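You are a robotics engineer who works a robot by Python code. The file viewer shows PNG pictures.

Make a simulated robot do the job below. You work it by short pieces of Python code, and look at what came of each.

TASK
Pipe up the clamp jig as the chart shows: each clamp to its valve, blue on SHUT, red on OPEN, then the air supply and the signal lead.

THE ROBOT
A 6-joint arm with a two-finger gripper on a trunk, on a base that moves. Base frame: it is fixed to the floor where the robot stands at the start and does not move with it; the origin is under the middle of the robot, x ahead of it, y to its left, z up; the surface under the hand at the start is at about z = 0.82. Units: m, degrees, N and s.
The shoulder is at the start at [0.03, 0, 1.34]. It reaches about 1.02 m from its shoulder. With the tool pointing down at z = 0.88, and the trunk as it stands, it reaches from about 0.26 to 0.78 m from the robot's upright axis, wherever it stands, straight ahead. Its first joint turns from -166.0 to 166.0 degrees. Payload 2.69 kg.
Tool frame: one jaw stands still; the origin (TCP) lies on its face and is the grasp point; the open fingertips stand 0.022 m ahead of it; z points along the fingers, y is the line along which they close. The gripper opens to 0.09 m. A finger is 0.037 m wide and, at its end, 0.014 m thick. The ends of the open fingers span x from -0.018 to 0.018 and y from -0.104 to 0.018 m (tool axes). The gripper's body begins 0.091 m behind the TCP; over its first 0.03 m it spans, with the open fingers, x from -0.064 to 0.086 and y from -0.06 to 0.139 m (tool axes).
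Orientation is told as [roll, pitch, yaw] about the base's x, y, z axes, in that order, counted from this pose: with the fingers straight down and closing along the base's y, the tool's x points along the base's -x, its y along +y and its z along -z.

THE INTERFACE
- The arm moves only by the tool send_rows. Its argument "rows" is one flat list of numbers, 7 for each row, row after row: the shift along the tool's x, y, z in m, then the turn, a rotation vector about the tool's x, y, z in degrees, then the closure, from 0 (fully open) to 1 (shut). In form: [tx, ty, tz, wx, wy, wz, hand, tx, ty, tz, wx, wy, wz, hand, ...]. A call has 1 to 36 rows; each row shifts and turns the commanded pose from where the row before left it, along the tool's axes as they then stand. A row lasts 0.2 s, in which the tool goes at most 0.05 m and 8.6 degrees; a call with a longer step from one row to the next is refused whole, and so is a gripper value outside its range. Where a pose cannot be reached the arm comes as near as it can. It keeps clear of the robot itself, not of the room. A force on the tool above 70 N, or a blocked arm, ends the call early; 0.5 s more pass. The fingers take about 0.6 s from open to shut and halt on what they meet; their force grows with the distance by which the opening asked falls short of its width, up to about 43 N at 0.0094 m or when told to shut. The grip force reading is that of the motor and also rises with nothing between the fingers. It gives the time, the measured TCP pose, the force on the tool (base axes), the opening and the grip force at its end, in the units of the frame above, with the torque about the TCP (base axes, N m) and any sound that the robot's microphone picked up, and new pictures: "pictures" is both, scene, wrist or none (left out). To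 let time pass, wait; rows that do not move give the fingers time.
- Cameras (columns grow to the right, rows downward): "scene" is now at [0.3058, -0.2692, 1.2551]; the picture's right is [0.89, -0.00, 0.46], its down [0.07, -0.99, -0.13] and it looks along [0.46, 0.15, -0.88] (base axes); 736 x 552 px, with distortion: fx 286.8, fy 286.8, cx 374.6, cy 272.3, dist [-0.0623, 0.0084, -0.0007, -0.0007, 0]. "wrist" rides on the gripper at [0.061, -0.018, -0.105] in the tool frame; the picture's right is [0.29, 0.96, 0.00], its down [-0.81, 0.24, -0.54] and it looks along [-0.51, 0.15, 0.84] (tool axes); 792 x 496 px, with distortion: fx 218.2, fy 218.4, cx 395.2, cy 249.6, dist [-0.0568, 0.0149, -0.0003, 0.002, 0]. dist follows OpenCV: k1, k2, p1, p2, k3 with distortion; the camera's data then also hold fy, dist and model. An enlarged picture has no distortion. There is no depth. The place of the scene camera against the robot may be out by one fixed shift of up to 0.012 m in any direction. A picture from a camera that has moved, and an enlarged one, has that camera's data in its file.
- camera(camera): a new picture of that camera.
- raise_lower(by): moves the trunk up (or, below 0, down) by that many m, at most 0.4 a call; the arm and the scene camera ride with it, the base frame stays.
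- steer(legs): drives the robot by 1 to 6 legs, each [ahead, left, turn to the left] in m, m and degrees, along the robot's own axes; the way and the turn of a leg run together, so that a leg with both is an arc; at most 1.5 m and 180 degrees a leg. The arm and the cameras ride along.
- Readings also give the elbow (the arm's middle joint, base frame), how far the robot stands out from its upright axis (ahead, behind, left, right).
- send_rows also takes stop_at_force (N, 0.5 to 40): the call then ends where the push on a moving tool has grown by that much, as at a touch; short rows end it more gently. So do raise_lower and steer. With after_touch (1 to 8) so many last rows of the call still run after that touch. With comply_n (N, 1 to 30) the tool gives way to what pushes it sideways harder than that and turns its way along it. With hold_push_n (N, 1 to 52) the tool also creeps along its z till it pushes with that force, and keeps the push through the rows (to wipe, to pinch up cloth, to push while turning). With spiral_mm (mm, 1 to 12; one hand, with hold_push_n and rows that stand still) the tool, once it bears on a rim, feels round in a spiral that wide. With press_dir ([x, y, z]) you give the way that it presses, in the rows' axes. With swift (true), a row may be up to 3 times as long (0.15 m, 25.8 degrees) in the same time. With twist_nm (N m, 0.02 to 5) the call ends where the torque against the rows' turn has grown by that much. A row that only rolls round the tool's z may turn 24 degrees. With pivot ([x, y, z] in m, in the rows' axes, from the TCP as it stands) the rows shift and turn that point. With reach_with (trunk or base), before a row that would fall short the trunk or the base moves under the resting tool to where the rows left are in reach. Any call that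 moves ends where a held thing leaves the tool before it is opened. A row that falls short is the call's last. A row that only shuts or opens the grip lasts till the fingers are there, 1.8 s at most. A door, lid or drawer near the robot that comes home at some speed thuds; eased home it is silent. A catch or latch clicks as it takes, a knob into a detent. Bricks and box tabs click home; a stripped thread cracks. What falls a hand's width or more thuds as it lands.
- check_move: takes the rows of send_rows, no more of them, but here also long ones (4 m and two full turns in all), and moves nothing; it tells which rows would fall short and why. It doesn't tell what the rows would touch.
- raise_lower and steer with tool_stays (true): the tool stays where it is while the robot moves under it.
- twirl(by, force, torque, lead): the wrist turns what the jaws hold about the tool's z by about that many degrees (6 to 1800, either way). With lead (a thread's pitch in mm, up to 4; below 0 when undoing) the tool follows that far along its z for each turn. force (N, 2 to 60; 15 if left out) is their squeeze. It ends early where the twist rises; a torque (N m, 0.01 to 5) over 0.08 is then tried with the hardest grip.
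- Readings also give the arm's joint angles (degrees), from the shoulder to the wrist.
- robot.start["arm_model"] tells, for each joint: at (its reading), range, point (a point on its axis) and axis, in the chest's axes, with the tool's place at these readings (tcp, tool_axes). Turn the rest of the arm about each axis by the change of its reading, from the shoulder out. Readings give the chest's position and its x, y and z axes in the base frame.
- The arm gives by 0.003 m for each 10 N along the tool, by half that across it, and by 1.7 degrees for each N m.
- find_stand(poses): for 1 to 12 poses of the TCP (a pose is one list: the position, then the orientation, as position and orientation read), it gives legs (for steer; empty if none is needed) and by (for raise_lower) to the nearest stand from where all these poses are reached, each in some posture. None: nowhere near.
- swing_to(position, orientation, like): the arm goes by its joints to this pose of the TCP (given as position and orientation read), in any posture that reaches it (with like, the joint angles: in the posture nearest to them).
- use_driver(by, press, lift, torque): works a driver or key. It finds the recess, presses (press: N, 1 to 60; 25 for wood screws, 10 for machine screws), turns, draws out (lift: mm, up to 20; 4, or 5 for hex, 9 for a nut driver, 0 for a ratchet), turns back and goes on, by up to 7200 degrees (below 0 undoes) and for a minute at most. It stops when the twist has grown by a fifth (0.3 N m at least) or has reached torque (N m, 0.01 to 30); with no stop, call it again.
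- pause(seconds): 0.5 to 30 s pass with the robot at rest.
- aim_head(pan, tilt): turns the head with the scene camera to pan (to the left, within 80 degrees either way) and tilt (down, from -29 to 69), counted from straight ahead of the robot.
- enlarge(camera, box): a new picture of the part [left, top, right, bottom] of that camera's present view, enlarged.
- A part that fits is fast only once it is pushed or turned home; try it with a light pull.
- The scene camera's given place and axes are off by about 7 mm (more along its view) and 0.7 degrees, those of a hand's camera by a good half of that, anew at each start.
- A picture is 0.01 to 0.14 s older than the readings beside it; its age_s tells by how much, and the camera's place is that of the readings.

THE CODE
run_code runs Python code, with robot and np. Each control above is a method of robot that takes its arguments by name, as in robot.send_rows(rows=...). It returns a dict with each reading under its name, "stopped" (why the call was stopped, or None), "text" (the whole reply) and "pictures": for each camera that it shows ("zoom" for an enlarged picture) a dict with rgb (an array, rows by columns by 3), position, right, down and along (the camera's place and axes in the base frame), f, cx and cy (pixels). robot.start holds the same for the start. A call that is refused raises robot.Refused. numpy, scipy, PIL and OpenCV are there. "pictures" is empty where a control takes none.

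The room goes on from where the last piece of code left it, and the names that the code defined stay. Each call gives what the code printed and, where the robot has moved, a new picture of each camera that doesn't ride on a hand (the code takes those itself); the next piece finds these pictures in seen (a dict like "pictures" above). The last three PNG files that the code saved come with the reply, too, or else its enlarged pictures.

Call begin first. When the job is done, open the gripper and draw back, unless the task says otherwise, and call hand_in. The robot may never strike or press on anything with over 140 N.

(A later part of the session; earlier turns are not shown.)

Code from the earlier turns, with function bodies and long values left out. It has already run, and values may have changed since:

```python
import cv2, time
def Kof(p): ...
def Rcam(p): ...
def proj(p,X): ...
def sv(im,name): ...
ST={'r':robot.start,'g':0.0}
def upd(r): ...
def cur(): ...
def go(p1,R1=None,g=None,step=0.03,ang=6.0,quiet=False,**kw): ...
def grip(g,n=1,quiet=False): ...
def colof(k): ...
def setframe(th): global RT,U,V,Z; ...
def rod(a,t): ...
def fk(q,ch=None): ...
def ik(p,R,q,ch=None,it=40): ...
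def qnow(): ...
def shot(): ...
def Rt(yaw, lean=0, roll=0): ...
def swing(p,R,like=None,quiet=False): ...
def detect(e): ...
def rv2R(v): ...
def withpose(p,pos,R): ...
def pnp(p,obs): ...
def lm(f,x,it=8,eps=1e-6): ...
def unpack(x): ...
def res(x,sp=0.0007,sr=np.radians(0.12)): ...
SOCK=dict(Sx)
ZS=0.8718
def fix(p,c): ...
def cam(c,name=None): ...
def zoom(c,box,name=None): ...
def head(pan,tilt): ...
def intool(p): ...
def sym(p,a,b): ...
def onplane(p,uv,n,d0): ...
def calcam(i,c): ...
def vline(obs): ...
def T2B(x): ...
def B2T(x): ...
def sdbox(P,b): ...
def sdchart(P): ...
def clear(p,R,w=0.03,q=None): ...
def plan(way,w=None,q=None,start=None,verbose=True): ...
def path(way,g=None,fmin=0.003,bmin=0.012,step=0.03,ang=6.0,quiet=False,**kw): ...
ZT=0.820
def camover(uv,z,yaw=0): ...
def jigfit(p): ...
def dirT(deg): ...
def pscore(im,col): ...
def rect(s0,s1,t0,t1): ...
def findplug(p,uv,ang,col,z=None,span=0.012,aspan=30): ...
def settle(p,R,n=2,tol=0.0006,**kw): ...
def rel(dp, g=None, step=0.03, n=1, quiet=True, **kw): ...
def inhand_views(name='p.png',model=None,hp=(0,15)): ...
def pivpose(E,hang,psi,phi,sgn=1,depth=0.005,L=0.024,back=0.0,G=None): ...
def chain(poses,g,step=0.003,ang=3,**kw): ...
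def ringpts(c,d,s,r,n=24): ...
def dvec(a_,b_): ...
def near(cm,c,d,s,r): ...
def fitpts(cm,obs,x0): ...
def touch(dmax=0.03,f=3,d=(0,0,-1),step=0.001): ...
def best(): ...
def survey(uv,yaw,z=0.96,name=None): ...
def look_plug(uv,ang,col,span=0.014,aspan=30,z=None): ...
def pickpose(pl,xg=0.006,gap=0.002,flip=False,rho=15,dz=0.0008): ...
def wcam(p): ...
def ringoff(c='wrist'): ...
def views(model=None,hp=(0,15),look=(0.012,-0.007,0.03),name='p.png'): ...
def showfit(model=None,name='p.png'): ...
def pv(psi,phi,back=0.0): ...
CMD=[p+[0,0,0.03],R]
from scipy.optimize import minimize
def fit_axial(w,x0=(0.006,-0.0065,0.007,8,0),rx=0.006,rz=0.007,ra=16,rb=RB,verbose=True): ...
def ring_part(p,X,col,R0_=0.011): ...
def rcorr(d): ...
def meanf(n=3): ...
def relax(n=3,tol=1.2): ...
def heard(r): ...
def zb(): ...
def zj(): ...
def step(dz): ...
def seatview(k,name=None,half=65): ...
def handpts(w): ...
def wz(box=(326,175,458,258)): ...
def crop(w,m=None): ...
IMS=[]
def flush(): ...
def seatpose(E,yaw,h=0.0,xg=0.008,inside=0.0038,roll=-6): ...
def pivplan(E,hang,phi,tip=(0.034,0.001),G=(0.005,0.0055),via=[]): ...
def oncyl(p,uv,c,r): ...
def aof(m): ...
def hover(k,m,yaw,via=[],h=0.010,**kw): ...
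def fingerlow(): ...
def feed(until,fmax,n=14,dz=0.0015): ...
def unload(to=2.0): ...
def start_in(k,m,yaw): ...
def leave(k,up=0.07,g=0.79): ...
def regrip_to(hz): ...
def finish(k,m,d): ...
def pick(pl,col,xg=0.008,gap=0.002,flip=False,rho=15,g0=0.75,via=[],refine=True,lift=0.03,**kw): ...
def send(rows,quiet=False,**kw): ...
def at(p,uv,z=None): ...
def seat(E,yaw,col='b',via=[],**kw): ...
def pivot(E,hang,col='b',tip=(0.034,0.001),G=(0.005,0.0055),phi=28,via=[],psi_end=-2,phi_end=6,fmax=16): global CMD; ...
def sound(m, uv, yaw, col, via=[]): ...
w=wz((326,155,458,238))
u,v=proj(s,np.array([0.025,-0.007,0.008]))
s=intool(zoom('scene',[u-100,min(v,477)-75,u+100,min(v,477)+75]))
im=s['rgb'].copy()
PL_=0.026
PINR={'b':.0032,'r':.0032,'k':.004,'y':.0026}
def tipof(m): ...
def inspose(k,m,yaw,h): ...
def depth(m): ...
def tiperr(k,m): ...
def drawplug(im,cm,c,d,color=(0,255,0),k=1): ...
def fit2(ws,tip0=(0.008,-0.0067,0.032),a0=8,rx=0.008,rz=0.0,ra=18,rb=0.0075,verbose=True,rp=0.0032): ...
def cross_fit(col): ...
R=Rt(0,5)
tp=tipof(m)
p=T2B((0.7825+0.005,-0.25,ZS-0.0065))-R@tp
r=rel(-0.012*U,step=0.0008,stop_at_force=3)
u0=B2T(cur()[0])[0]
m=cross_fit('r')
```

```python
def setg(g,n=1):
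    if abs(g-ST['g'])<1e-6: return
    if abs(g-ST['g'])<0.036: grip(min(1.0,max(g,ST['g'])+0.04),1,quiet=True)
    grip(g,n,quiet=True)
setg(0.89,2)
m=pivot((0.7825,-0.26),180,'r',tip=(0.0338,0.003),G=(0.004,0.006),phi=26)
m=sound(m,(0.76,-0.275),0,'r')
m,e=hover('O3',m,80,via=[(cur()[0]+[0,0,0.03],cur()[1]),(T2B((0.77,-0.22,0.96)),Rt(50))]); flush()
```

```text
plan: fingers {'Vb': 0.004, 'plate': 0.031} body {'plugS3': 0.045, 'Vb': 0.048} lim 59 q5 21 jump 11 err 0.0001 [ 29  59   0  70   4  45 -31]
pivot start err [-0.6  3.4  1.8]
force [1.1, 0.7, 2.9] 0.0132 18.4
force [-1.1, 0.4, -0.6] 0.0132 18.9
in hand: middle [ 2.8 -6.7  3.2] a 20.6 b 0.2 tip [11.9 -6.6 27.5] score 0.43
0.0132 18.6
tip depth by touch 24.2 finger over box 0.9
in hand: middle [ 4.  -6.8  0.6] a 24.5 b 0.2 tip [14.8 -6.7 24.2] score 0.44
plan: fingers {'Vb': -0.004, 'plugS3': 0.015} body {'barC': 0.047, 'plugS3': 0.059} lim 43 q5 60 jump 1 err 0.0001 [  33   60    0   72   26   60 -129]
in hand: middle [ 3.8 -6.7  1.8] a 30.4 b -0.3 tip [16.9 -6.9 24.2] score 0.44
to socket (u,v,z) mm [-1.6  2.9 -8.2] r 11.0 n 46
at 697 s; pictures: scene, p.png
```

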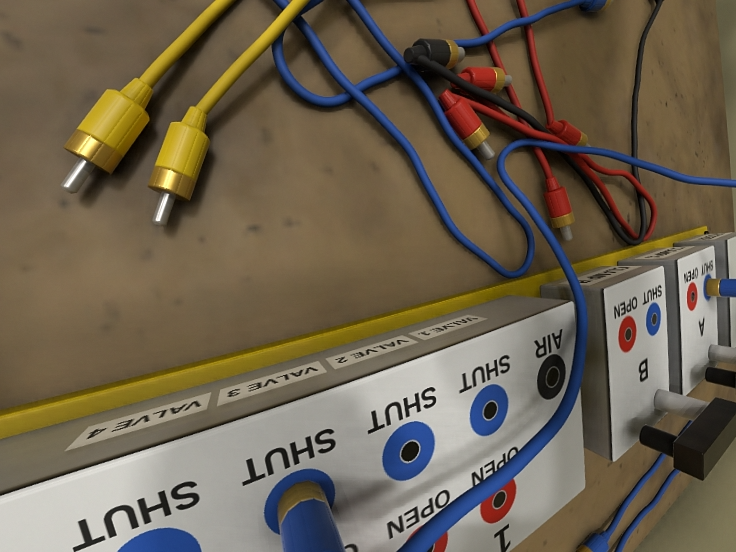

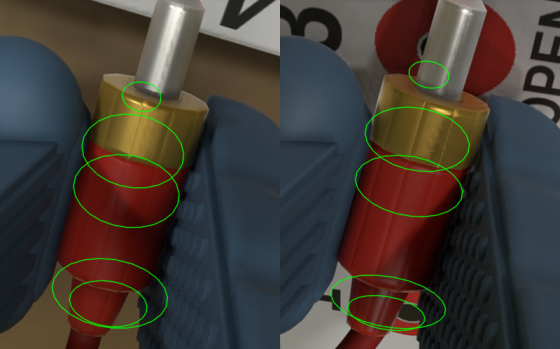

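```python
rel([0,0,0.04],step=0.01)
path([(T2B((0.80,-0.24,0.97)),Rt(40,10)),(T2B((0.83,-0.26,0.94)),Rt(0,10))],step=0.012,ang=4,quiet=True)
def cross_fit(col,tip0=(0.036,-0.0067,0.003),a0=95,rz=.008,ra=12):
    h0=ST['r']['head pan, tilt']; head(10,20); w=wz((326,158,458,241))
    s=intool(cam('scene')); u,v=proj(s,np.array([0.025,-0.007,tip0[2]+0.003])); s=intool(zoom('scene',[u-100,min(v,477)-75,u+100,min(v,477)+75]))
    m=fit2([w,s],tip0,a0,rx=.011,rz=rz,ra=ra,rp=PINR[col])
    im=s['rgb'].copy(); drawplug(im,s,*m); IMS.append(crop(w,m)); IMS.append(cv2.resize(im,(467,349))[:,60:360]); head(*h0); return m
m=cross_fit('r',(0.032,-0.0067,0.012),78,rz=.009,ra=14); flush(); print(ST['r']['width'],ST['r']['gripper_force'])
```

```text
in hand: middle [ 6.6 -6.8  7.4] a 82.9 b -0.2 tip [32.4 -6.9 10.7] score 0.75
0.0132 26.5
at 706 s; pictures: scene, p.png
```

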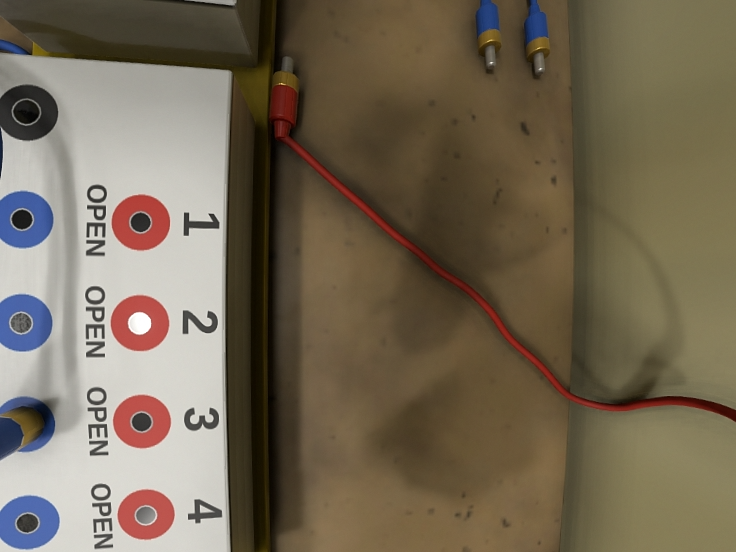

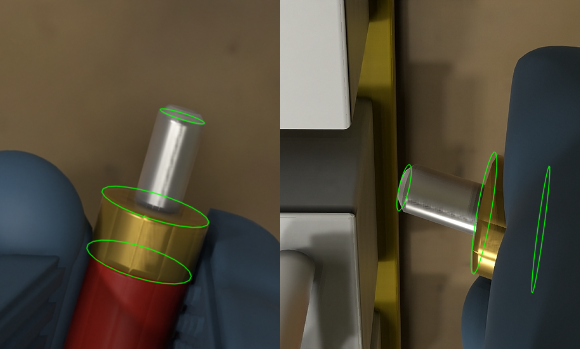

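```python
def pivot(E,hang,m,col='b',G=None,phi=28,via=[],psi_end=-3,phi_end=6,fmax=17):
    global CMD
    tp=tipof(m); tip=np.array([tp[0],tp[2]])
    if G is None: g=m[0]-0.004*m[1]; G=(g[0],0.006)
    G3=np.array([G[0],-0.0067,G[1]]); v=tip-G; L=np.linalg.norm(v)-0.003; a0=np.degrees(np.arctan2(v[0],v[1]))
    pv=lambda psi,ph,back=0.0: pivpose(E,hang,psi,ph,1,float(np.interp(psi,[0,10,25,45],[0.0045,0.005,0.007,0.008])),L,back,G3)
    s0=a0-phi; p,R=pv(s0,phi,0.004)
    arc=[pv(s,phi) for s in np.linspace(s0,0,9)]+[pv(0,f) for f in np.linspace(phi,phi_end,4)[1:]]+[pv(psi_end,phi_end)]
    s=plan([(p+[0,0,0.03],R),(p,R)]+arc,w=0.014,start=(p+[0,0,0.031],R),q=plan(via+[(p+[0,0,0.03],R)],verbose=False)['q'])
    if s['f']<-0.001 or s['b']<0.008 or s['lim']<2 or s['jump']>20 or s['chart']<0.02 or s['err']>0.001: raise RuntimeError('pivot refused by my check')
    path(via+[(p+[0,0,0.06],R),(p+[0,0,0.025],R)],step=0.015,ang=5,quiet=True)
    setg(0.89)
    r=go(p+[0,0,0.004],R,step=0.003,stop_at_force=4,quiet=True)
    if r['stopped']: raise RuntimeError('met something going down')
    r=go(p,R,step=0.002,stop_at_force=4,quiet=True); t=cur()[0]; print('pivot start err',np.round((t-p)@RT*1e3,1))
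    CMD=[p+(t-p)*0.8,R]
    r=chain(arc[:5],ST['g'],stop_at_force=fmax,quiet=True); f1=-np.array(r['force'])@dirT(hang); print('force %.1f'%f1,r['force'],r['width'],r['gripper_force'])
    if r['stopped'] or f1<2.5: IMS.append(crop(wz())); flush(); raise RuntimeError('arc: stopped or no contact')
    t=cur()[0]; e=t-CMD[0]; print('  mid err',np.round(e@RT*1e3,1)); CMD[0]=CMD[0]+[0,0,0.7*e[2]]
    r=chain(arc[5:],ST['g'],stop_at_force=fmax,quiet=True); f2=-np.array(r['force'])@dirT(hang); print('force %.1f'%f2,r['force'],r['width'],r['gripper_force'])
    if r['stopped']: IMS.append(crop(wz())); flush(); raise RuntimeError('arc stopped')
    rel(-0.005*dirT(hang),step=0.003); rel([0,0,0.025],step=0.008)
    w=wz((326,185,458,268)); m=fit2(w,(0.009,-0.0067,0.033),10,rx=.009,rz=.005,ra=16,rp=PINR[col]); IMS.append(crop(w,m)); print(ST['r']['width'],ST['r']['gripper_force'])
    if f2<2.5 or ST['r']['width']<0.0128: flush(); raise RuntimeError('turn not finished')
    grip(0.93,2,quiet=True)
    return m
m=pivot((0.7825,-0.26),180,m,'r',phi=26); flush()
```

```text
plan: fingers {'Vb': 0.002, 'plate': 0.032} body {'plugS3': 0.047, 'Vb': 0.051} lim 59 q5 21 jump 11 err 0.0001 [ 29  59   0  71   4  45 -31]
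pivot start err [ 0.8 -0.8 -1.3]
force 8.4 [8.1, -2.1, -1.0] 0.0132 18.4
  mid err [4.2 0.2 1.4]
force 6.9 [6.8, -1.2, 0.3] 0.0132 18.2
in hand: middle [ 3.5 -6.4  8.3] a 2.4 b -0.1 tip [ 4.6 -6.5 34.3] score 0.75
0.0132 17.7
at 721 s; pictures: scene, p.png
```

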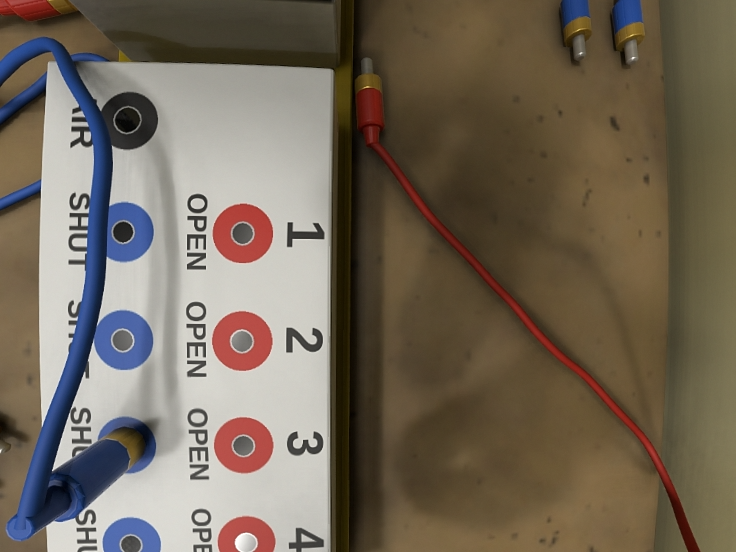

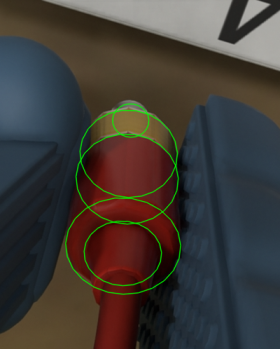

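```python
def finish(k,m,d):
    need=0.0255+0.013*np.sin(np.radians(abs(aof(m))))+max(0.013-d,0)
    regrip_to(need)
    f,snd=feed(lambda f,s: False,20,n=18)
    relax(2); f,s2=feed(lambda f,s: False,22,n=3); snd+=s2
    fl=fingerlow(); print('finger over box %.1f'%(fl*1e3))
    if fl<0.0013:
        regrip_to(cur()[0][2]-ZS+0.003); f,s2=feed(lambda f,s: False,20,n=14); snd+=s2; print('finger over box %.1f'%(fingerlow()*1e3))
    unload(3); IMS.append(crop(wz((326,185,458,268))))
    return snd
SNAP={'AS':1,'S3':1}
def start_in(k,m,yaw):
    p,R=inspose(k,m,yaw,0.006); go(p,R,step=0.003,ang=2,quiet=True)
    for i in range(4):
        e=tiperr(k,m)
        if e is None: flush(); raise RuntimeError('no ring')
        if np.hypot(*e[:2])<0.0007 and i>0: break
        rel([e[0]*.85,e[1]*.85,(e[2]+0.003) if i==0 else 0],n=2)
    f,snd=feed(lambda f,s: fingerlow()<0.0007 and f[2]>6,14 ,n=18)
    if snd: SNAP[k]=1
    d=depth(m); print('depth %.1f'%(d*1e3),'finger over box %.1f'%(fingerlow()*1e3))
    return d
def insert(k,m,yaw):
    d=start_in(k,m,yaw)
    if d<0.005: IMS.append(crop(wz((326,185,458,268)))); flush(); raise RuntimeError('pin is not in')
    if finish(k,m,d): SNAP[k]=1
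    print(k,'snap' if k in SNAP else 'NO SNAP HEARD')
m=sound(m,(0.76,-0.275),0,'r')
m,e=hover('O3',m,70,via=[(cur()[0]+[0,0,0.02],cur()[1]),(T2B((0.77,-0.22,0.95)),Rt(50))])
insert('O3',m,70); flush()
```

```text
tip depth by touch 32.1 finger over box 9.3
in hand: middle [ 4.4 -6.7  6.1] a 1.2 b -0.4 tip [ 5.  -6.8 32.1] score 0.75
plan: fingers {'Vb': 0.003, 'plugS3': 0.014} body {'plugS3': 0.068, 'Vb': 0.077} lim 64 q5 45 jump 1 err 0.0000 [ 26  54   0  81   2  45 -97]
in hand: middle [ 4.4 -6.7  6.2] a 3.6 b 0.2 tip [ 6.1 -6.6 32.1] score 0.80
to socket (u,v,z) mm [  0.6   1.7 -11. ] r 11.0 n 37
to socket (u,v,z) mm [-2.2 -0.2 -4.7] r 10.9 n 31
to socket (u,v,z) mm [-0.7  0.3 -4.2] r 11.0 n 30
to socket (u,v,z) mm [ 0.8  1.1 -4.8] r 11.0 n 30
to socket (u,v,z) mm [ 1.  -0.  -3.9] r 10.9 n 32
34.8:-0(1) 33.4:-0(0) 33.1:1(2) 31.2:5(3) 29.9:6(4) 29.8:4(2) 27.9:3(1) 26.6:3(2) 26.0:6(3) 25.6:8(1) 24.0:10(1) 24.7:12(2) 23.1:13(2) []
depth 9.3 finger over box -0.1
regrip at 29.1 0.013
29.0:4(3) 29.0:6(1) 29.9:8(0) 27.5:8(1)* 26.2:10(1) 26.2:13(1) 26.2:15(2) 26.1:19(1) 26.0:21(3) ['heard: snap']
26.0:23(1) []
finger over box 2.8
O3 snap
at 773 s; pictures: scene, p.png
```

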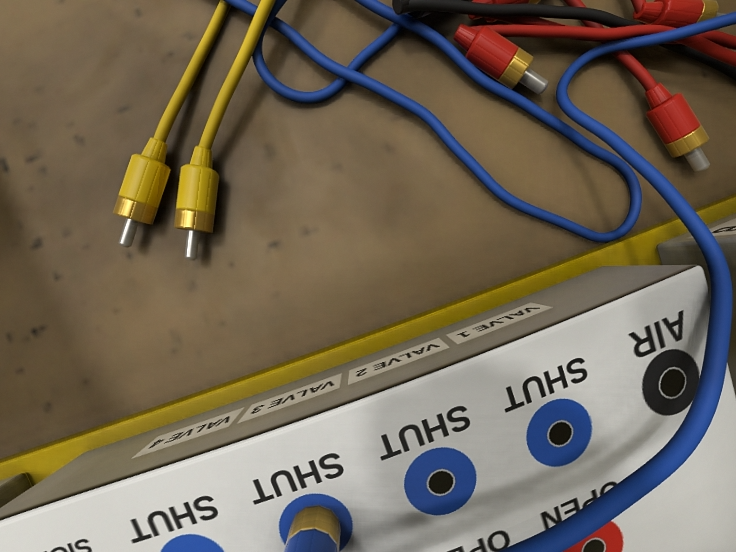

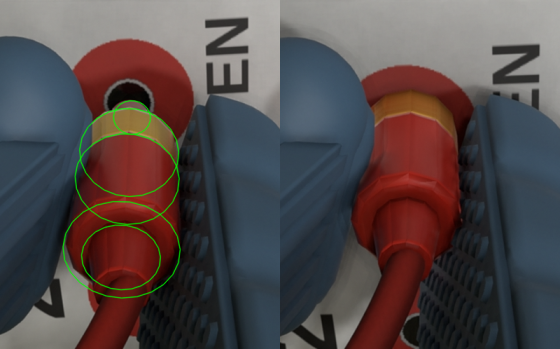

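```python
def tiny(): sv(np.zeros((8,8,3),np.uint8),'p.png')
leave('O3',up=0.09)
path([(T2B((0.72,-0.15,1.10)),Rt(20)),camover((0.82,-0.08),1.10,-60)],quiet=True)
OV=cam('scene'); tiny()
```

```text
force [0.5, -0.1, 0.1]
at 782 s; pictures: scene, p.png
```

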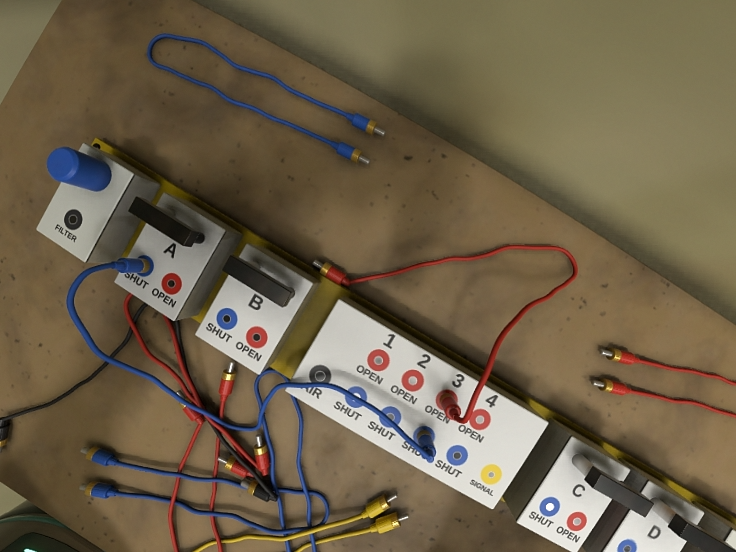

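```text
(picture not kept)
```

```python
def cablepose(uv,ang,zc=0.003,rho=20,gap=0.004):
    R=Rt(ang+180,0,rho); r=np.radians(rho); yh=Rt(ang+180)[:,1]
    tipw=T2B((*uv,ZT+max(zc-0.003,0)+0.0008))+yh*(0.0025+gap)
    return tipw-R@np.array([0,0,0.0225]),R
def grabcable(uv,ang,via=[],rho=20,g0=0.8,zc=0.003,**kw):
    p,R=cablepose(uv,ang,zc,rho)
    s=plan([(p,R)],start=(p+[0,0,0.03],R),w=0.09*(1-g0),q=plan(via+[(p+[0,0,0.08],R),(p+[0,0,0.03],R)],verbose=False)['q'])
    if s['f']<-0.003 or s['b']<0.006 or s['lim']<1.5 or s['err']>0.001: raise RuntimeError('grab refused by my check')
    path(via+[(p+[0,0,0.08],R),(p+[0,0,0.02],R)],g=g0,step=0.02,quiet=True,**kw)
    e=p-cur()[0]; rel([e[0],e[1],-0.005]); r=rel([0,0,e[2]+0.005+(-0.005 if zc<0.004 else 0)],step=0.002,stop_at_force=3)
    print('height off %.1f'%((cur()[0][2]-p[2])*1e3)); IMS.append(crop(wz((316,160,468,255))))
    rel([0,0,0.0003]); grip(1.0,2,quiet=True); rel([0,0,0.015],step=0.005); print('width',ST['r']['width'],ST['r']['gripper_force']); IMS.append(crop(wz((316,160,468,255))))
    if ST['r']['width']<0.0003: flush(); raise RuntimeError('cable not held')
a=at(OV,(420,267),ZT+0.003); b=at(OV,(440,264),ZT+0.003); print(a,b,at(OV,(330,273)))
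ang=np.degrees(np.arctan2(*(a-b)[::-1])); print(ang)
grabcable((a+b)/2,ang,rho=18); flush()
```

```text
[ 0.8556 -0.1204] [ 0.8704 -0.1388] [ 0.7973 -0.0338]
128.65212541442295
plan: fingers {'table': -0.0, 'Vb': 0.017} body {'plugO3': 0.04, 'Vb': 0.047} lim 51 q5 41 jump 1 err 0.0001 [21 67  0 66 24 41 12]
height off 0.4
width 0.0001 33.0
Traceback (most recent call last):
  File "code93", line 17, in <module>
    grabcable((a+b)/2,ang,rho=18); flush()
    ~~~~~~~~~^^^^^^^^^^^^^^^^^^^^
  File "code93", line 14, in grabcable
    if ST['r']['width']<0.0003: flush(); raise RuntimeError('cable not held')
                                         ^^^^^^^^^^^^^^^^^^^^^^^^^^^^^^^^^^^^
RuntimeError: cable not held
at 791 s; pictures: scene, p.png
```

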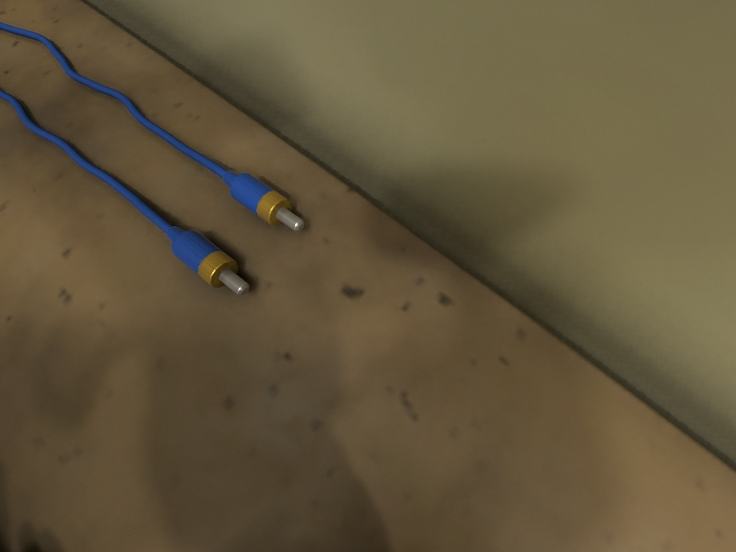

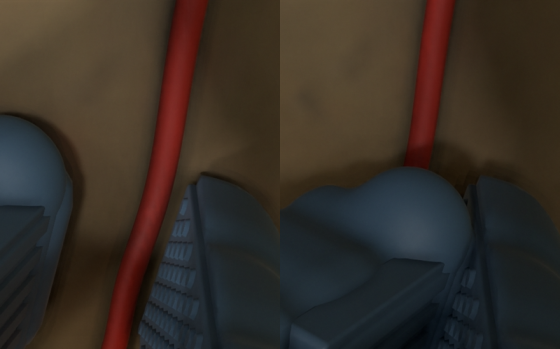

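```python
rel([0,0,0.10],step=0.02); head(-50,10)
R=Rt(80); p=T2B((0.820,-0.105,ZT+0.0225+0.0012))
path([(T2B((0.80,-0.08,1.03)),Rt(20)),(p+[0,0,0.15],R),(p+[0,0,0.02],R)],g=0.78)
e=p-cur()[0]; rel([e[0],e[1],-0.003]); IMS.append(crop(wz((296,130,488,250))))
r=rel([0,0,-0.024],step=0.002,stop_at_force=3); print(cur()[0][2]-ZT,r['stopped']); rel([0,0,0.0015])
r=rel(0.075*U+0.025*V,step=0.004,stop_at_force=8); print(r['stopped'])
rel(-0.005*U); rel([0,0,0.06],step=0.012); cam('wrist','w1.png'); flush()
```

```text
plan: fingers {'plate': 0.021, 'table': 0.021} body {'barB': 0.028, 'wall': 0.048} lim 56 q5 48 jump 5 err 0.0000 [ 15  62   0  70   0  48 -95]
clock: 799.9 | position: [0.7772, -0.2859, 0.8632] | orientation: [0.1, -0.3, 67.1] | force: [0.6, -0.1, -0.4] | wrist_torque: [-0.01, -0.06, 0.0] | width: 0.02 | gripper_force: 0.1 | joint angles: [15.5, 61.9, 0.0, 70.0, 0.2, 48.0, -95.3] | joints allow a turn about the tool's z of: [260.0, -70.0]
0.021700000000000053 stopped in row 12: the force on the tool changed by as much as was asked; the commanded pose now lies on the row's line, as far along as the tool got
None
at 810 s; pictures: scene, w1.png, p.png
```

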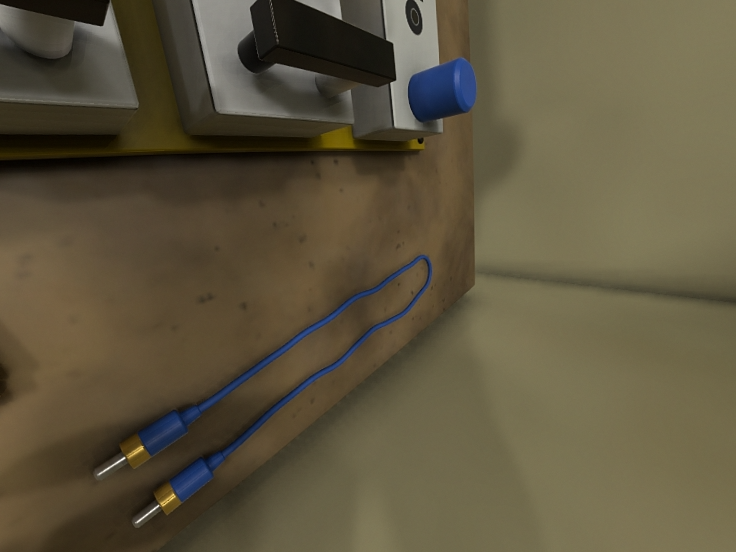

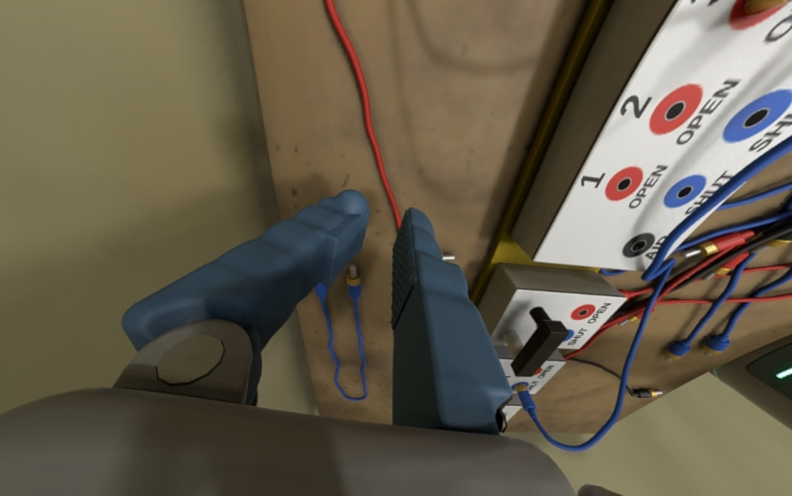

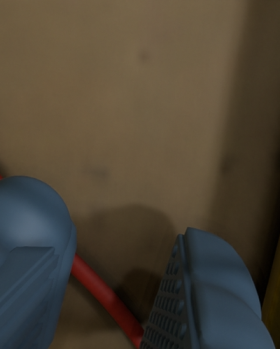

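```python
W=wcam(cam('wrist')); g=at(W,(440,257)); print(g)
rel([0,0,0.08],step=0.02); head(0,0)
path([(T2B((0.84,-0.12,1.03)),Rt(30)),camover((0.86,-0.05),1.02,0)],quiet=True)
pl=look_plug(g+[0.012,-0.004],170,'r',span=0.02,aspan=50); print(pl['uv'],pl['ang'],pl['score']); sv(pl['im'],'p.png')
```

```text
[ 0.8409 -0.0248]
[ 0.8524 -0.0241] 189.68169057710708 0.963131308555603
at 817 s; pictures: scene, p.png
```

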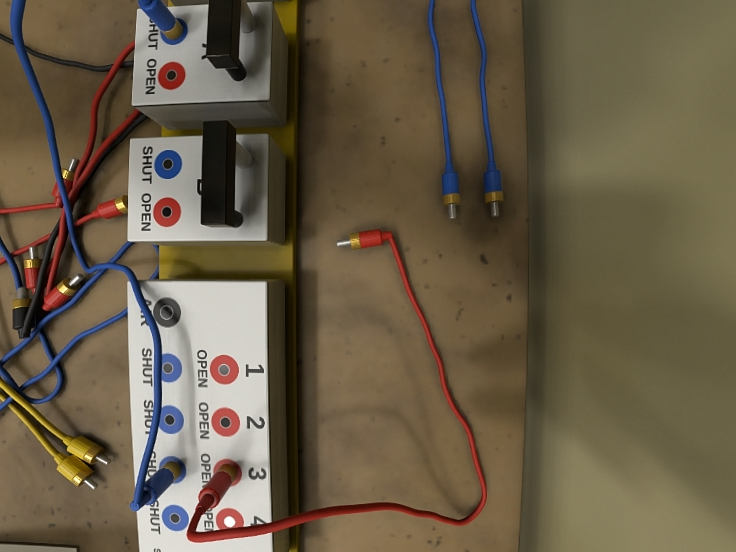

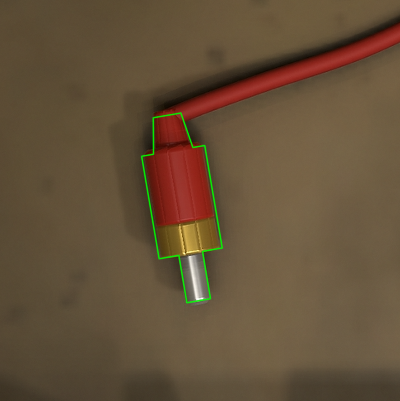

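```python
def seat(E,yaw,col='b',via=[],**kw):
    p,R=seatpose(E,yaw,0.008,**kw)
    s=plan([(p-[0,0,0.016],R)],start=(p,R),w=0.0145,q=plan(via+[(p+[0,0,0.04],R),(p,R)],verbose=False)['q'])
    if s['b']<0.006 or s['f']<-0.003: raise RuntimeError('seat refused by my check')
    path(via+[(p+[0,0,0.04],R),(p+[0,0,0.008],R)],step=0.015,ang=5,fmin=0.001,bmin=0.008,quiet=True)
    e=p-cur()[0]; rel([e[0]*.8,e[1]*.8,e[2]],n=2)
    e=p-cur()[0]
    if np.hypot(*e[:2])>0.0013: rel([e[0]*.7,e[1]*.7,0])
    r=rel([0,0,-0.014],step=0.0008,stop_at_force=3); z0=cur()[0][2]; dz=z0-(p[2]-0.008)
    print('seat: contact %.1f mm off the expected height'%(dz*1e3), 'side err',np.round((cur()[0]-p)@RT*1e3,1)[:2])
    if not r['stopped'] or abs(dz)>0.003: IMS.append(crop(wz())); flush(); raise RuntimeError('seat contact off')
    grip(0.91,1,quiet=True)
    rel([0,0,-0.004],n=2); rel([0,0,-0.004],g=0.85,n=2)
    r=rel([0,0,-0.008],step=0.001,stop_at_force=12); f=meanf(2); sink=z0-cur()[0][2]; zc=0.0145+dz-sink; gf=ST['r']['gripper_force']
    rel([0,0,max(f[2]-3,0)*0.00035],n=2)
    grip(0.89,2,quiet=True); print('sank %.1f'%(sink*1e3),'to %.1f'%(zc*1e3),'push',f,'grip',gf,'width',ST['r']['width'],ST['r']['gripper_force'])
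    rel([0,0,0.035],step=0.005)
    m=cross_fit(col)
    if zc>0.009 or ST['r']['width']<0.0128: flush(); raise RuntimeError('not seated deep enough')
    if not -0.001<m[0][0]<0.0125: flush(); raise RuntimeError('plug slid along')
    return m
r=upd(robot.raise_lower(by=-0.07,tool_stays=True)); print(r['chest position'])
pick(pl,'r',xg=0.005,rho=8)
m=seat((0.7825,-0.115),-90,'r',xg=0.006,via=[(cur()[0]+[0,0,0.08],cur()[1]),(T2B((0.82,-0.08,0.97)),Rt(-45))]); flush()
head(-50,0); pivplan((0.7825,-0.115),180,26,via=[(T2B((0.82,-0.11,0.96)),Rt(-45))]);
```

```text
[0.1468, 0.0387, 1.1005]
plan: fingers {'table': 0.001, 'plate': 0.046} body {'barB': 0.032, 'barA': 0.037} lim 55 q5 59 jump 1 err 0.0000 [ 10  62   0  62   9  59 -24]
wrist re-find: side -0.7 along -0.2 ang -1.8 score 0.96
touch height over the bench -0.0009
width 0.0113 0.0113 40.5
plan: fingers {'Vb': 0.001, 'plate': 0.031} body {'barB': 0.068, 'wall': 0.068} lim 54 q5 60 jump 1 err 0.0000 [17 54  0 72 -2 60 74]
seat: contact -0.8 mm off the expected height side err [ 1.5 -0.2]
sank 7.4 to 6.3 push [-0.13  0.18  1.75] grip 3.8 width 0.0138 19.0
in hand: middle [ 4.7 -6.4  5.1] a 90.7 b 0.0 tip [30.7 -6.4  4.8] score 0.82
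plan: fingers {'Vb': 0.004, 'plate': 0.03} body {'barB': 0.054, 'Vb': 0.06} lim 45 q5 15 jump 11 err 0.0001 [ 17  46   0  85   3  43 -19]
at 851 s; pictures: scene, p.png
```

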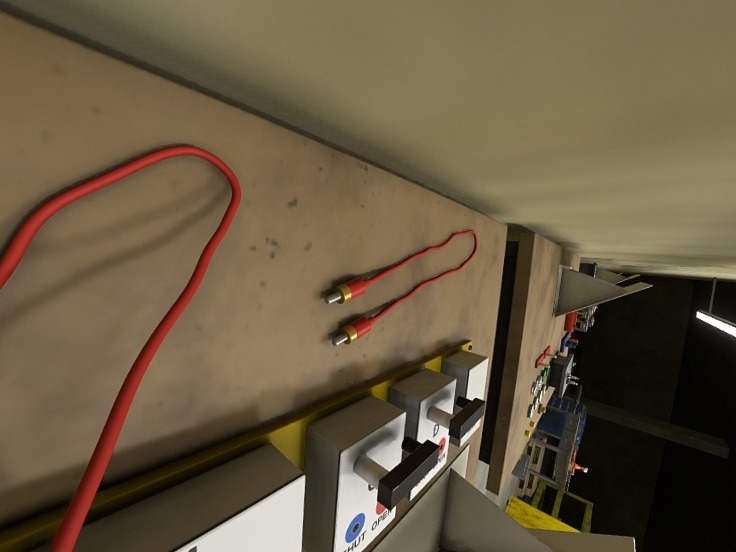

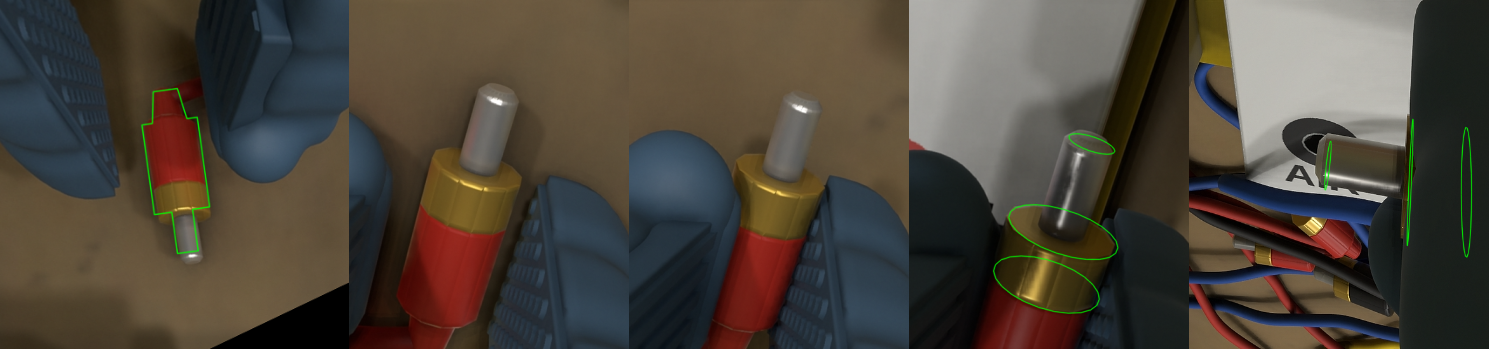

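```python
m=pivot((0.7825,-0.115),180,m,'r',phi=26,via=[(T2B((0.82,-0.11,0.96)),Rt(-45))])
m=sound(m,(0.768,-0.095),0,'r')
path([(cur()[0]+[0,0,0.05],cur()[1]),(T2B((0.83,-0.03,0.98)),Rt(-60)),(T2B((0.80,0.07,0.98)),Rt(-90))],step=0.012,ang=4,quiet=True)
head(0,0)
m,e=hover('AO',m,-90,via=[(T2B((0.715,0.09,0.975)),Rt(-90))]); flush(); cam('wrist','w1.png');
```

```text
plan: fingers {'Vb': 0.001, 'plate': 0.027} body {'barB': 0.054, 'Vb': 0.06} lim 44 q5 15 jump 12 err 0.0001 [ 17  46   0  86   3  43 -19]
pivot start err [ 0.3 -1.8 -0.4]
force 12.6 [11.9, -4.6, 3.3] 0.0138 19.8
  mid err [4.4 1.3 2.7]
force 0.6 [0.4, -0.9, 4.3] 0.0138 17.9
in hand: middle [ 6.6 -6.4  4. ] a -3.9 b -0.0 tip [ 4.9 -6.4 30. ] score 0.76
0.0138 18.4
Traceback (most recent call last):
  File "code97", line 2, in <module>
    m=pivot((0.7825,-0.115),180,m,'r',phi=26,via=[(T2B((0.82,-0.11,0.96)),Rt(-45))])
  File "code90", line 25, in pivot
    if f2<2.5 or ST['r']['width']<0.0128: flush(); raise RuntimeError('turn not finished')
                                                   ^^^^^^^^^^^^^^^^^^^^^^^^^^^^^^^^^^^^^^^
RuntimeError: turn not finished
at 868 s; pictures: scene, p.png
```

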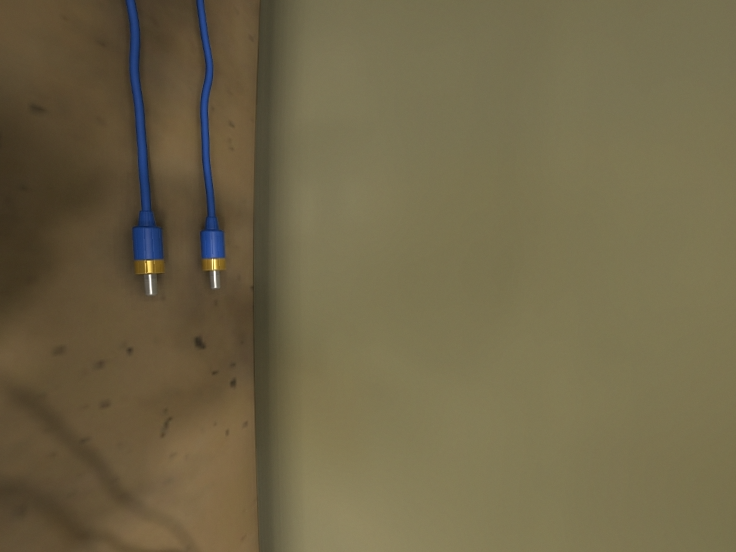

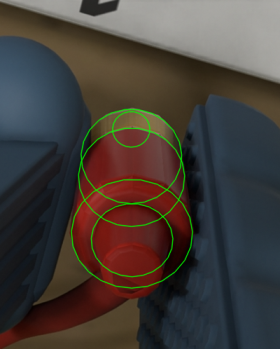

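```python
import inspect
LAST={}
_fit2=fit2
def fit2(*a,**k):
    import io,contextlib
    buf=io.StringIO()
    with contextlib.redirect_stdout(buf): m=_fit2(*a,**k)
    s=buf.getvalue(); print(s,end=''); LAST['score']=float(s.split('score')[-1]); LAST['m']=m; return m
def pivot(E,hang,m,col='b',G=None,phi=28,via=[],psi_end=0,phi_end=7,fmax=18):
    global CMD
    tp=tipof(m); tip=np.array([tp[0],tp[2]])
    if G is None: g=m[0]-0.002*m[1]; G=(g[0],0.006)
    G3=np.array([G[0],-0.0067,G[1]]); v=tip-G; L=np.linalg.norm(v)-0.003; a0=np.degrees(np.arctan2(v[0],v[1]))
    pv=lambda psi,ph,back=0.0: pivpose(E,hang,psi,ph,1,float(np.interp(psi,[0,10,25,45],[0.004,0.0045,0.0065,0.008])),L,back,G3)
    s0=a0-phi; p,R=pv(s0,phi,0.004)
    arc=[pv(s,phi) for s in np.linspace(s0,0,9)]+[pv(0,f) for f in np.linspace(phi,phi_end,4)[1:]]+[pv(psi_end,phi_end)]
    s=plan([(p+[0,0,0.03],R),(p,R)]+arc,w=0.014,start=(p+[0,0,0.031],R),q=plan(via+[(p+[0,0,0.03],R)],verbose=False)['q'])
    if s['f']<-0.0015 or s['b']<0.008 or s['lim']<2 or s['jump']>20 or s['chart']<0.02 or s['err']>0.001: raise RuntimeError('pivot refused by my check')
    path(via+[(p+[0,0,0.06],R),(p+[0,0,0.025],R)],step=0.015,ang=5,quiet=True)
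    setg(0.89)
    r=go(p+[0,0,0.004],R,step=0.003,stop_at_force=4,quiet=True)
    if r['stopped']: raise RuntimeError('met something going down')
    r=go(p,R,step=0.002,stop_at_force=4,quiet=True); t=cur()[0]; print('pivot start err',np.round((t-p)@RT*1e3,1))
    CMD=[p+(t-p)*0.8,R]
    r=chain(arc[:5],ST['g'],stop_at_force=fmax,quiet=True); f1=-np.array(r['force'])@dirT(hang); print('force %.1f'%f1,r['force'],r['width'],r['gripper_force'])
    if r['stopped'] or f1<2.5: IMS.append(crop(wz())); flush(); raise RuntimeError('arc: stopped or no contact')
    t=cur()[0]; e=t-CMD[0]; print('  mid err',np.round(e@RT*1e3,1)); CMD[0]=CMD[0]+[0,0,0.5*(e[2]-r['force'][2]*0.0004)]
    r=chain(arc[5:],ST['g'],stop_at_force=fmax,quiet=True); f2=-np.array(r['force'])@dirT(hang); print('force %.1f'%f2,r['force'],r['width'],r['gripper_force'])
    if r['stopped']: IMS.append(crop(wz())); flush(); raise RuntimeError('arc stopped')
    rel(-0.005*dirT(hang)+[0,0,0.002],step=0.003); rel([0,0,0.025],step=0.008)
    w=wz((326,185,458,268)); m=fit2(w,(0.009,-0.0067,0.032),10,rx=.009,rz=.005,ra=16,rp=PINR[col]); IMS.append(crop(w,m)); print(ST['r']['width'],ST['r']['gripper_force'])
    if LAST['score']<0.6 or ST['r']['width']<0.0128: flush(); raise RuntimeError('turn not finished')
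    grip(0.93,2,quiet=True)
    return m
grip(0.93,2,quiet=True)
m=(np.array([0.0066,-0.0066,0.004]),dvec(np.radians(-3.9),0))
m=sound(m,(0.768,-0.095),0,'r')
path([(cur()[0]+[0,0,0.05],cur()[1]),(T2B((0.83,-0.03,0.98)),Rt(-60)),(T2B((0.80,0.07,0.98)),Rt(-90))],step=0.012,ang=4,quiet=True)
head(0,0)
m,e=hover('AO',m,-90,via=[(T2B((0.715,0.09,0.975)),Rt(-90))]); flush(); cam('wrist','w1.png');
```

```text
tip depth by touch 27.1 finger over box 3.5
in hand: middle [ 7.7 -6.6  1.2] a -5.2 b 0.1 tip [ 5.3 -6.5 27.1] score 0.72
plan: fingers {'Ab': -0.003, 'plugAS': 0.018} body {'barA': 0.042, 'barB': 0.053} lim 45 q5 40 jump 1 err 0.0001 [  1  38   0 102   8  40  83]
in hand: middle [ 7.5 -6.6  1.2] a -2.6 b -0.2 tip [ 6.4 -6.7 27.1] score 0.75
to socket (u,v,z) mm [  2.2  -3.5 -10.1] r 10.8 n 25
at 887 s; pictures: scene, p.png, w1.png
```

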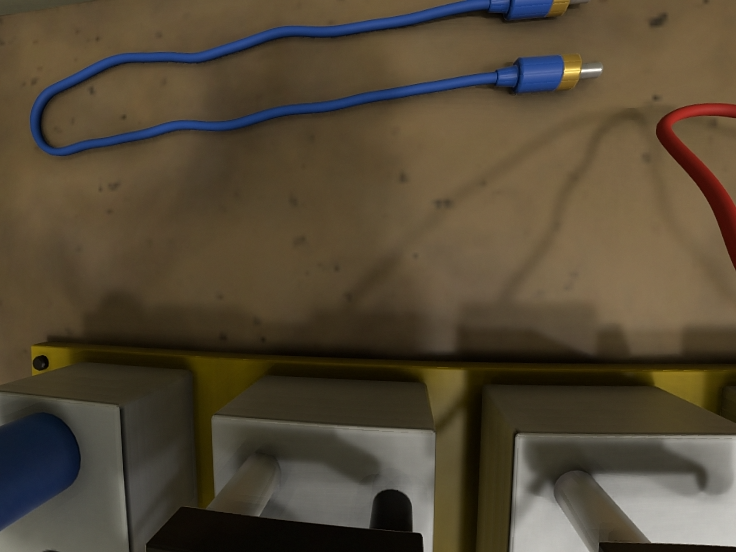

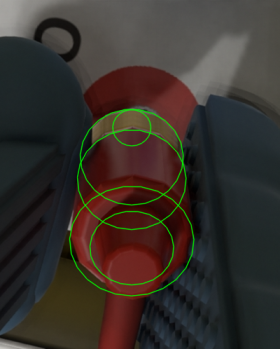

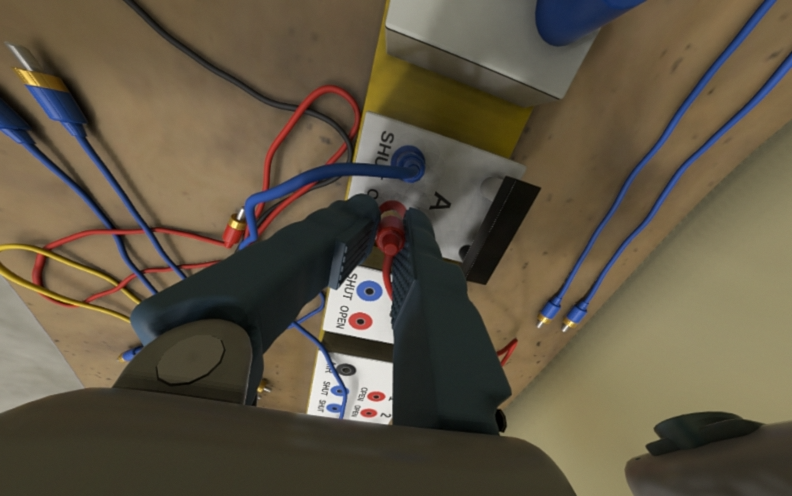

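```python
def regrip_to(hz,gopen=0.825):
    unload(); relax(2,1.5); _,R=cur(); y=R[:,1]*[1,1,0]
    grip(gopen,1,quiet=True); rel(y*0.0005+[0,0,ZS+hz-cur()[0][2]],n=2)
    e=ZS+hz-cur()[0][2]; rel(-y*0.0005+[0,0,np.clip(e*.7,-.002,.002)],n=1)
    IMS.append(crop(wz((326,185,458,268))))
    grip(0.89,2,quiet=True); grip(1.0,2,quiet=True); print('regrip at',zb(),ST['r']['width'])
    if ST['r']['width']<0.011: IMS.append(crop(wz((326,185,458,268)))); flush(); raise RuntimeError('regrip is off the barrel')
m=(tipof(m)-PL_*dvec(np.radians(-3.5),0)-[0.0004,0,0],dvec(np.radians(-3.5),0))
d=start_in('AO',m,-90)
IMS.append(crop(wz((326,185,458,268)))); flush()
```

```text
to socket (u,v,z) mm [ 0.8 -0.1 -6.2] r 11.0 n 27
to socket (u,v,z) mm [ 0.1 -0.1 -2.4] r 10.9 n 24
27.3:-0(0) 26.7:1(1) 25.0:1(1) 23.3:3(1) 23.1:5(1) 23.0:9(1) []
depth 3.7 finger over box -0.2
at 896 s; pictures: scene, p.png
```

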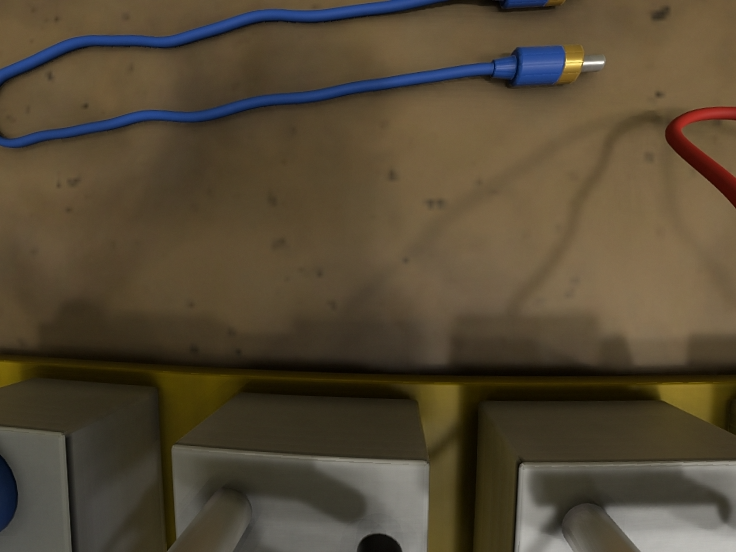

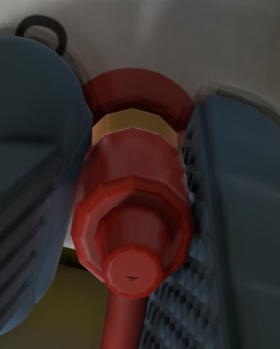

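```python
regrip_to(0.0272,0.83)
w=wz((326,185,458,268)); m2=fit2(w,(0.006,-0.0067,0.0312),0,rx=.005,ra=20); IMS.append(crop(w,m2)); flush()
```

```text
regrip at 26.9 0.0133
in hand: middle [ 7.8 -6.3  5.2] a -2.2 b -0.0 tip [ 6.8 -6.3 31.2] score 0.78
at 902 s; pictures: scene, p.png
```

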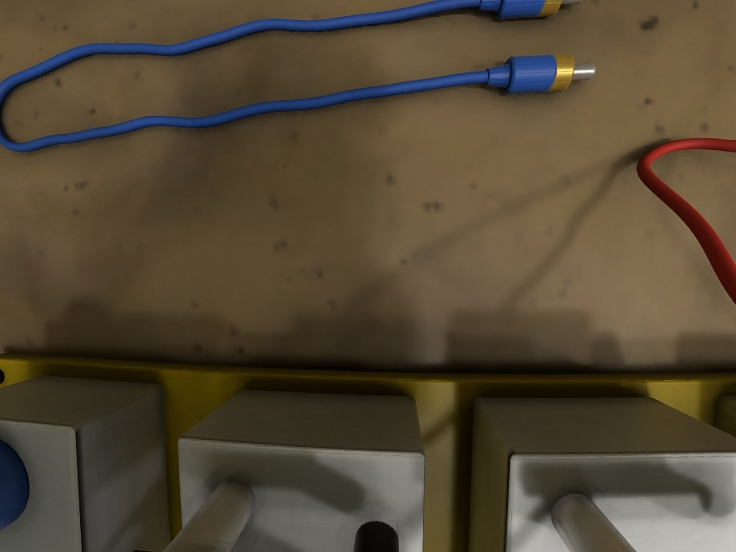

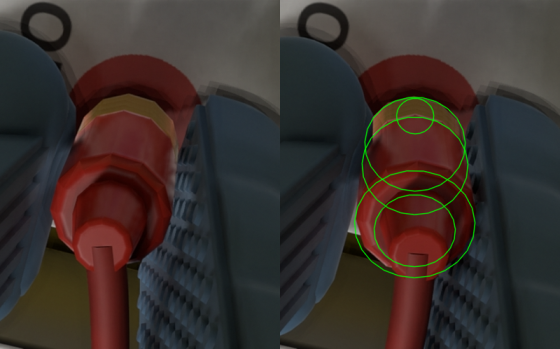

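```python
f,snd=feed(lambda f,s: fingerlow()<0.0007 and f[2]>6,14,n=12); d=depth(m2); print('depth',d)
snd+=finish('AO',m2,d); print(snd)
if snd: SNAP['AO']=1
leave('AO',up=0.09); flush()
path([(T2B((0.70,0.05,1.15)),Rt(-90)),(T2B((0.62,0.0,1.18)),Rt(-90))],quiet=True); OV=cam('scene')
```

```text
26.2:3(3) 24.5:4(1) 23.9:4(1) 23.8:6(0) 23.8:11(1) []
depth 0.006995285109441585
regrip at 31.0 0.0133
31.0:3(0) 30.6:5(0) 29.5:7(1) 29.1:9(2) 28.8:10(1) 27.3:12(1) 25.5:9(1)* 25.0:11(1) 25.0:16(3) 25.4:18(1) 25.4:20(1) ['heard: snap']
25.3:25(2) []
finger over box 2.0
['heard: snap']
force [0.5, 0.6, 0.3]
at 938 s; pictures: scene, p.png
```

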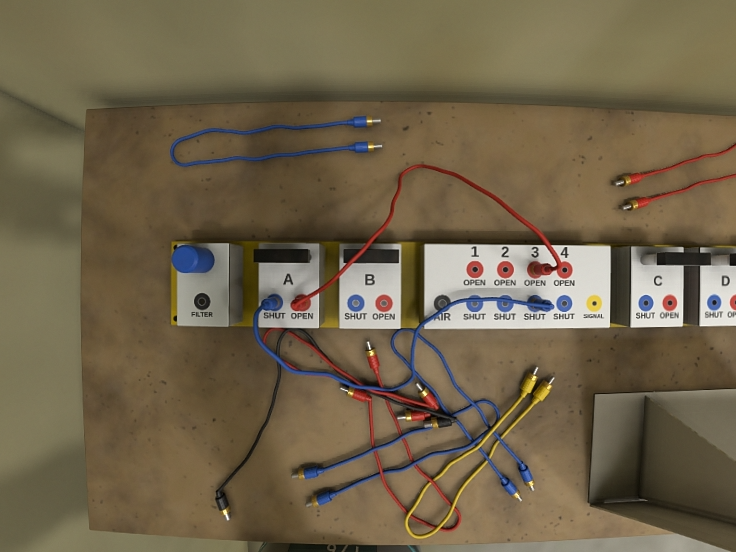

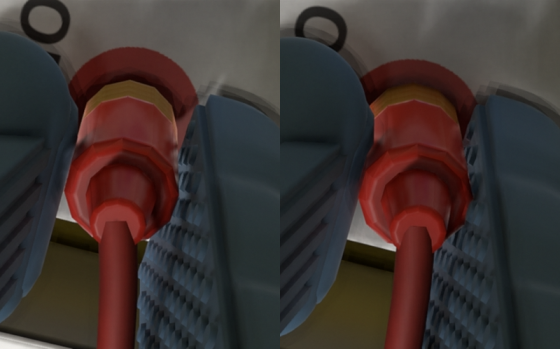

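```python
path([(T2B((0.60,0.07,1.16)),Rt(0)),(T2B((0.56,0.07,1.12)),Rt(90))],quiet=True)
head(0,-20); c1=cam('scene','s1.png')
path([(T2B((0.56,0.07,0.98)),Rt(90))],quiet=True); head(0,-29); c2=cam('scene')
print(B2T(c1['position']),B2T(c2['position']),B2T(ST['r']['chest position']))
```

```text
[0.4111 0.0655 1.1941] [0.398  0.0664 1.0639] [0.1319 0.0713 1.1029]
at 948 s; pictures: scene, s1.png
```

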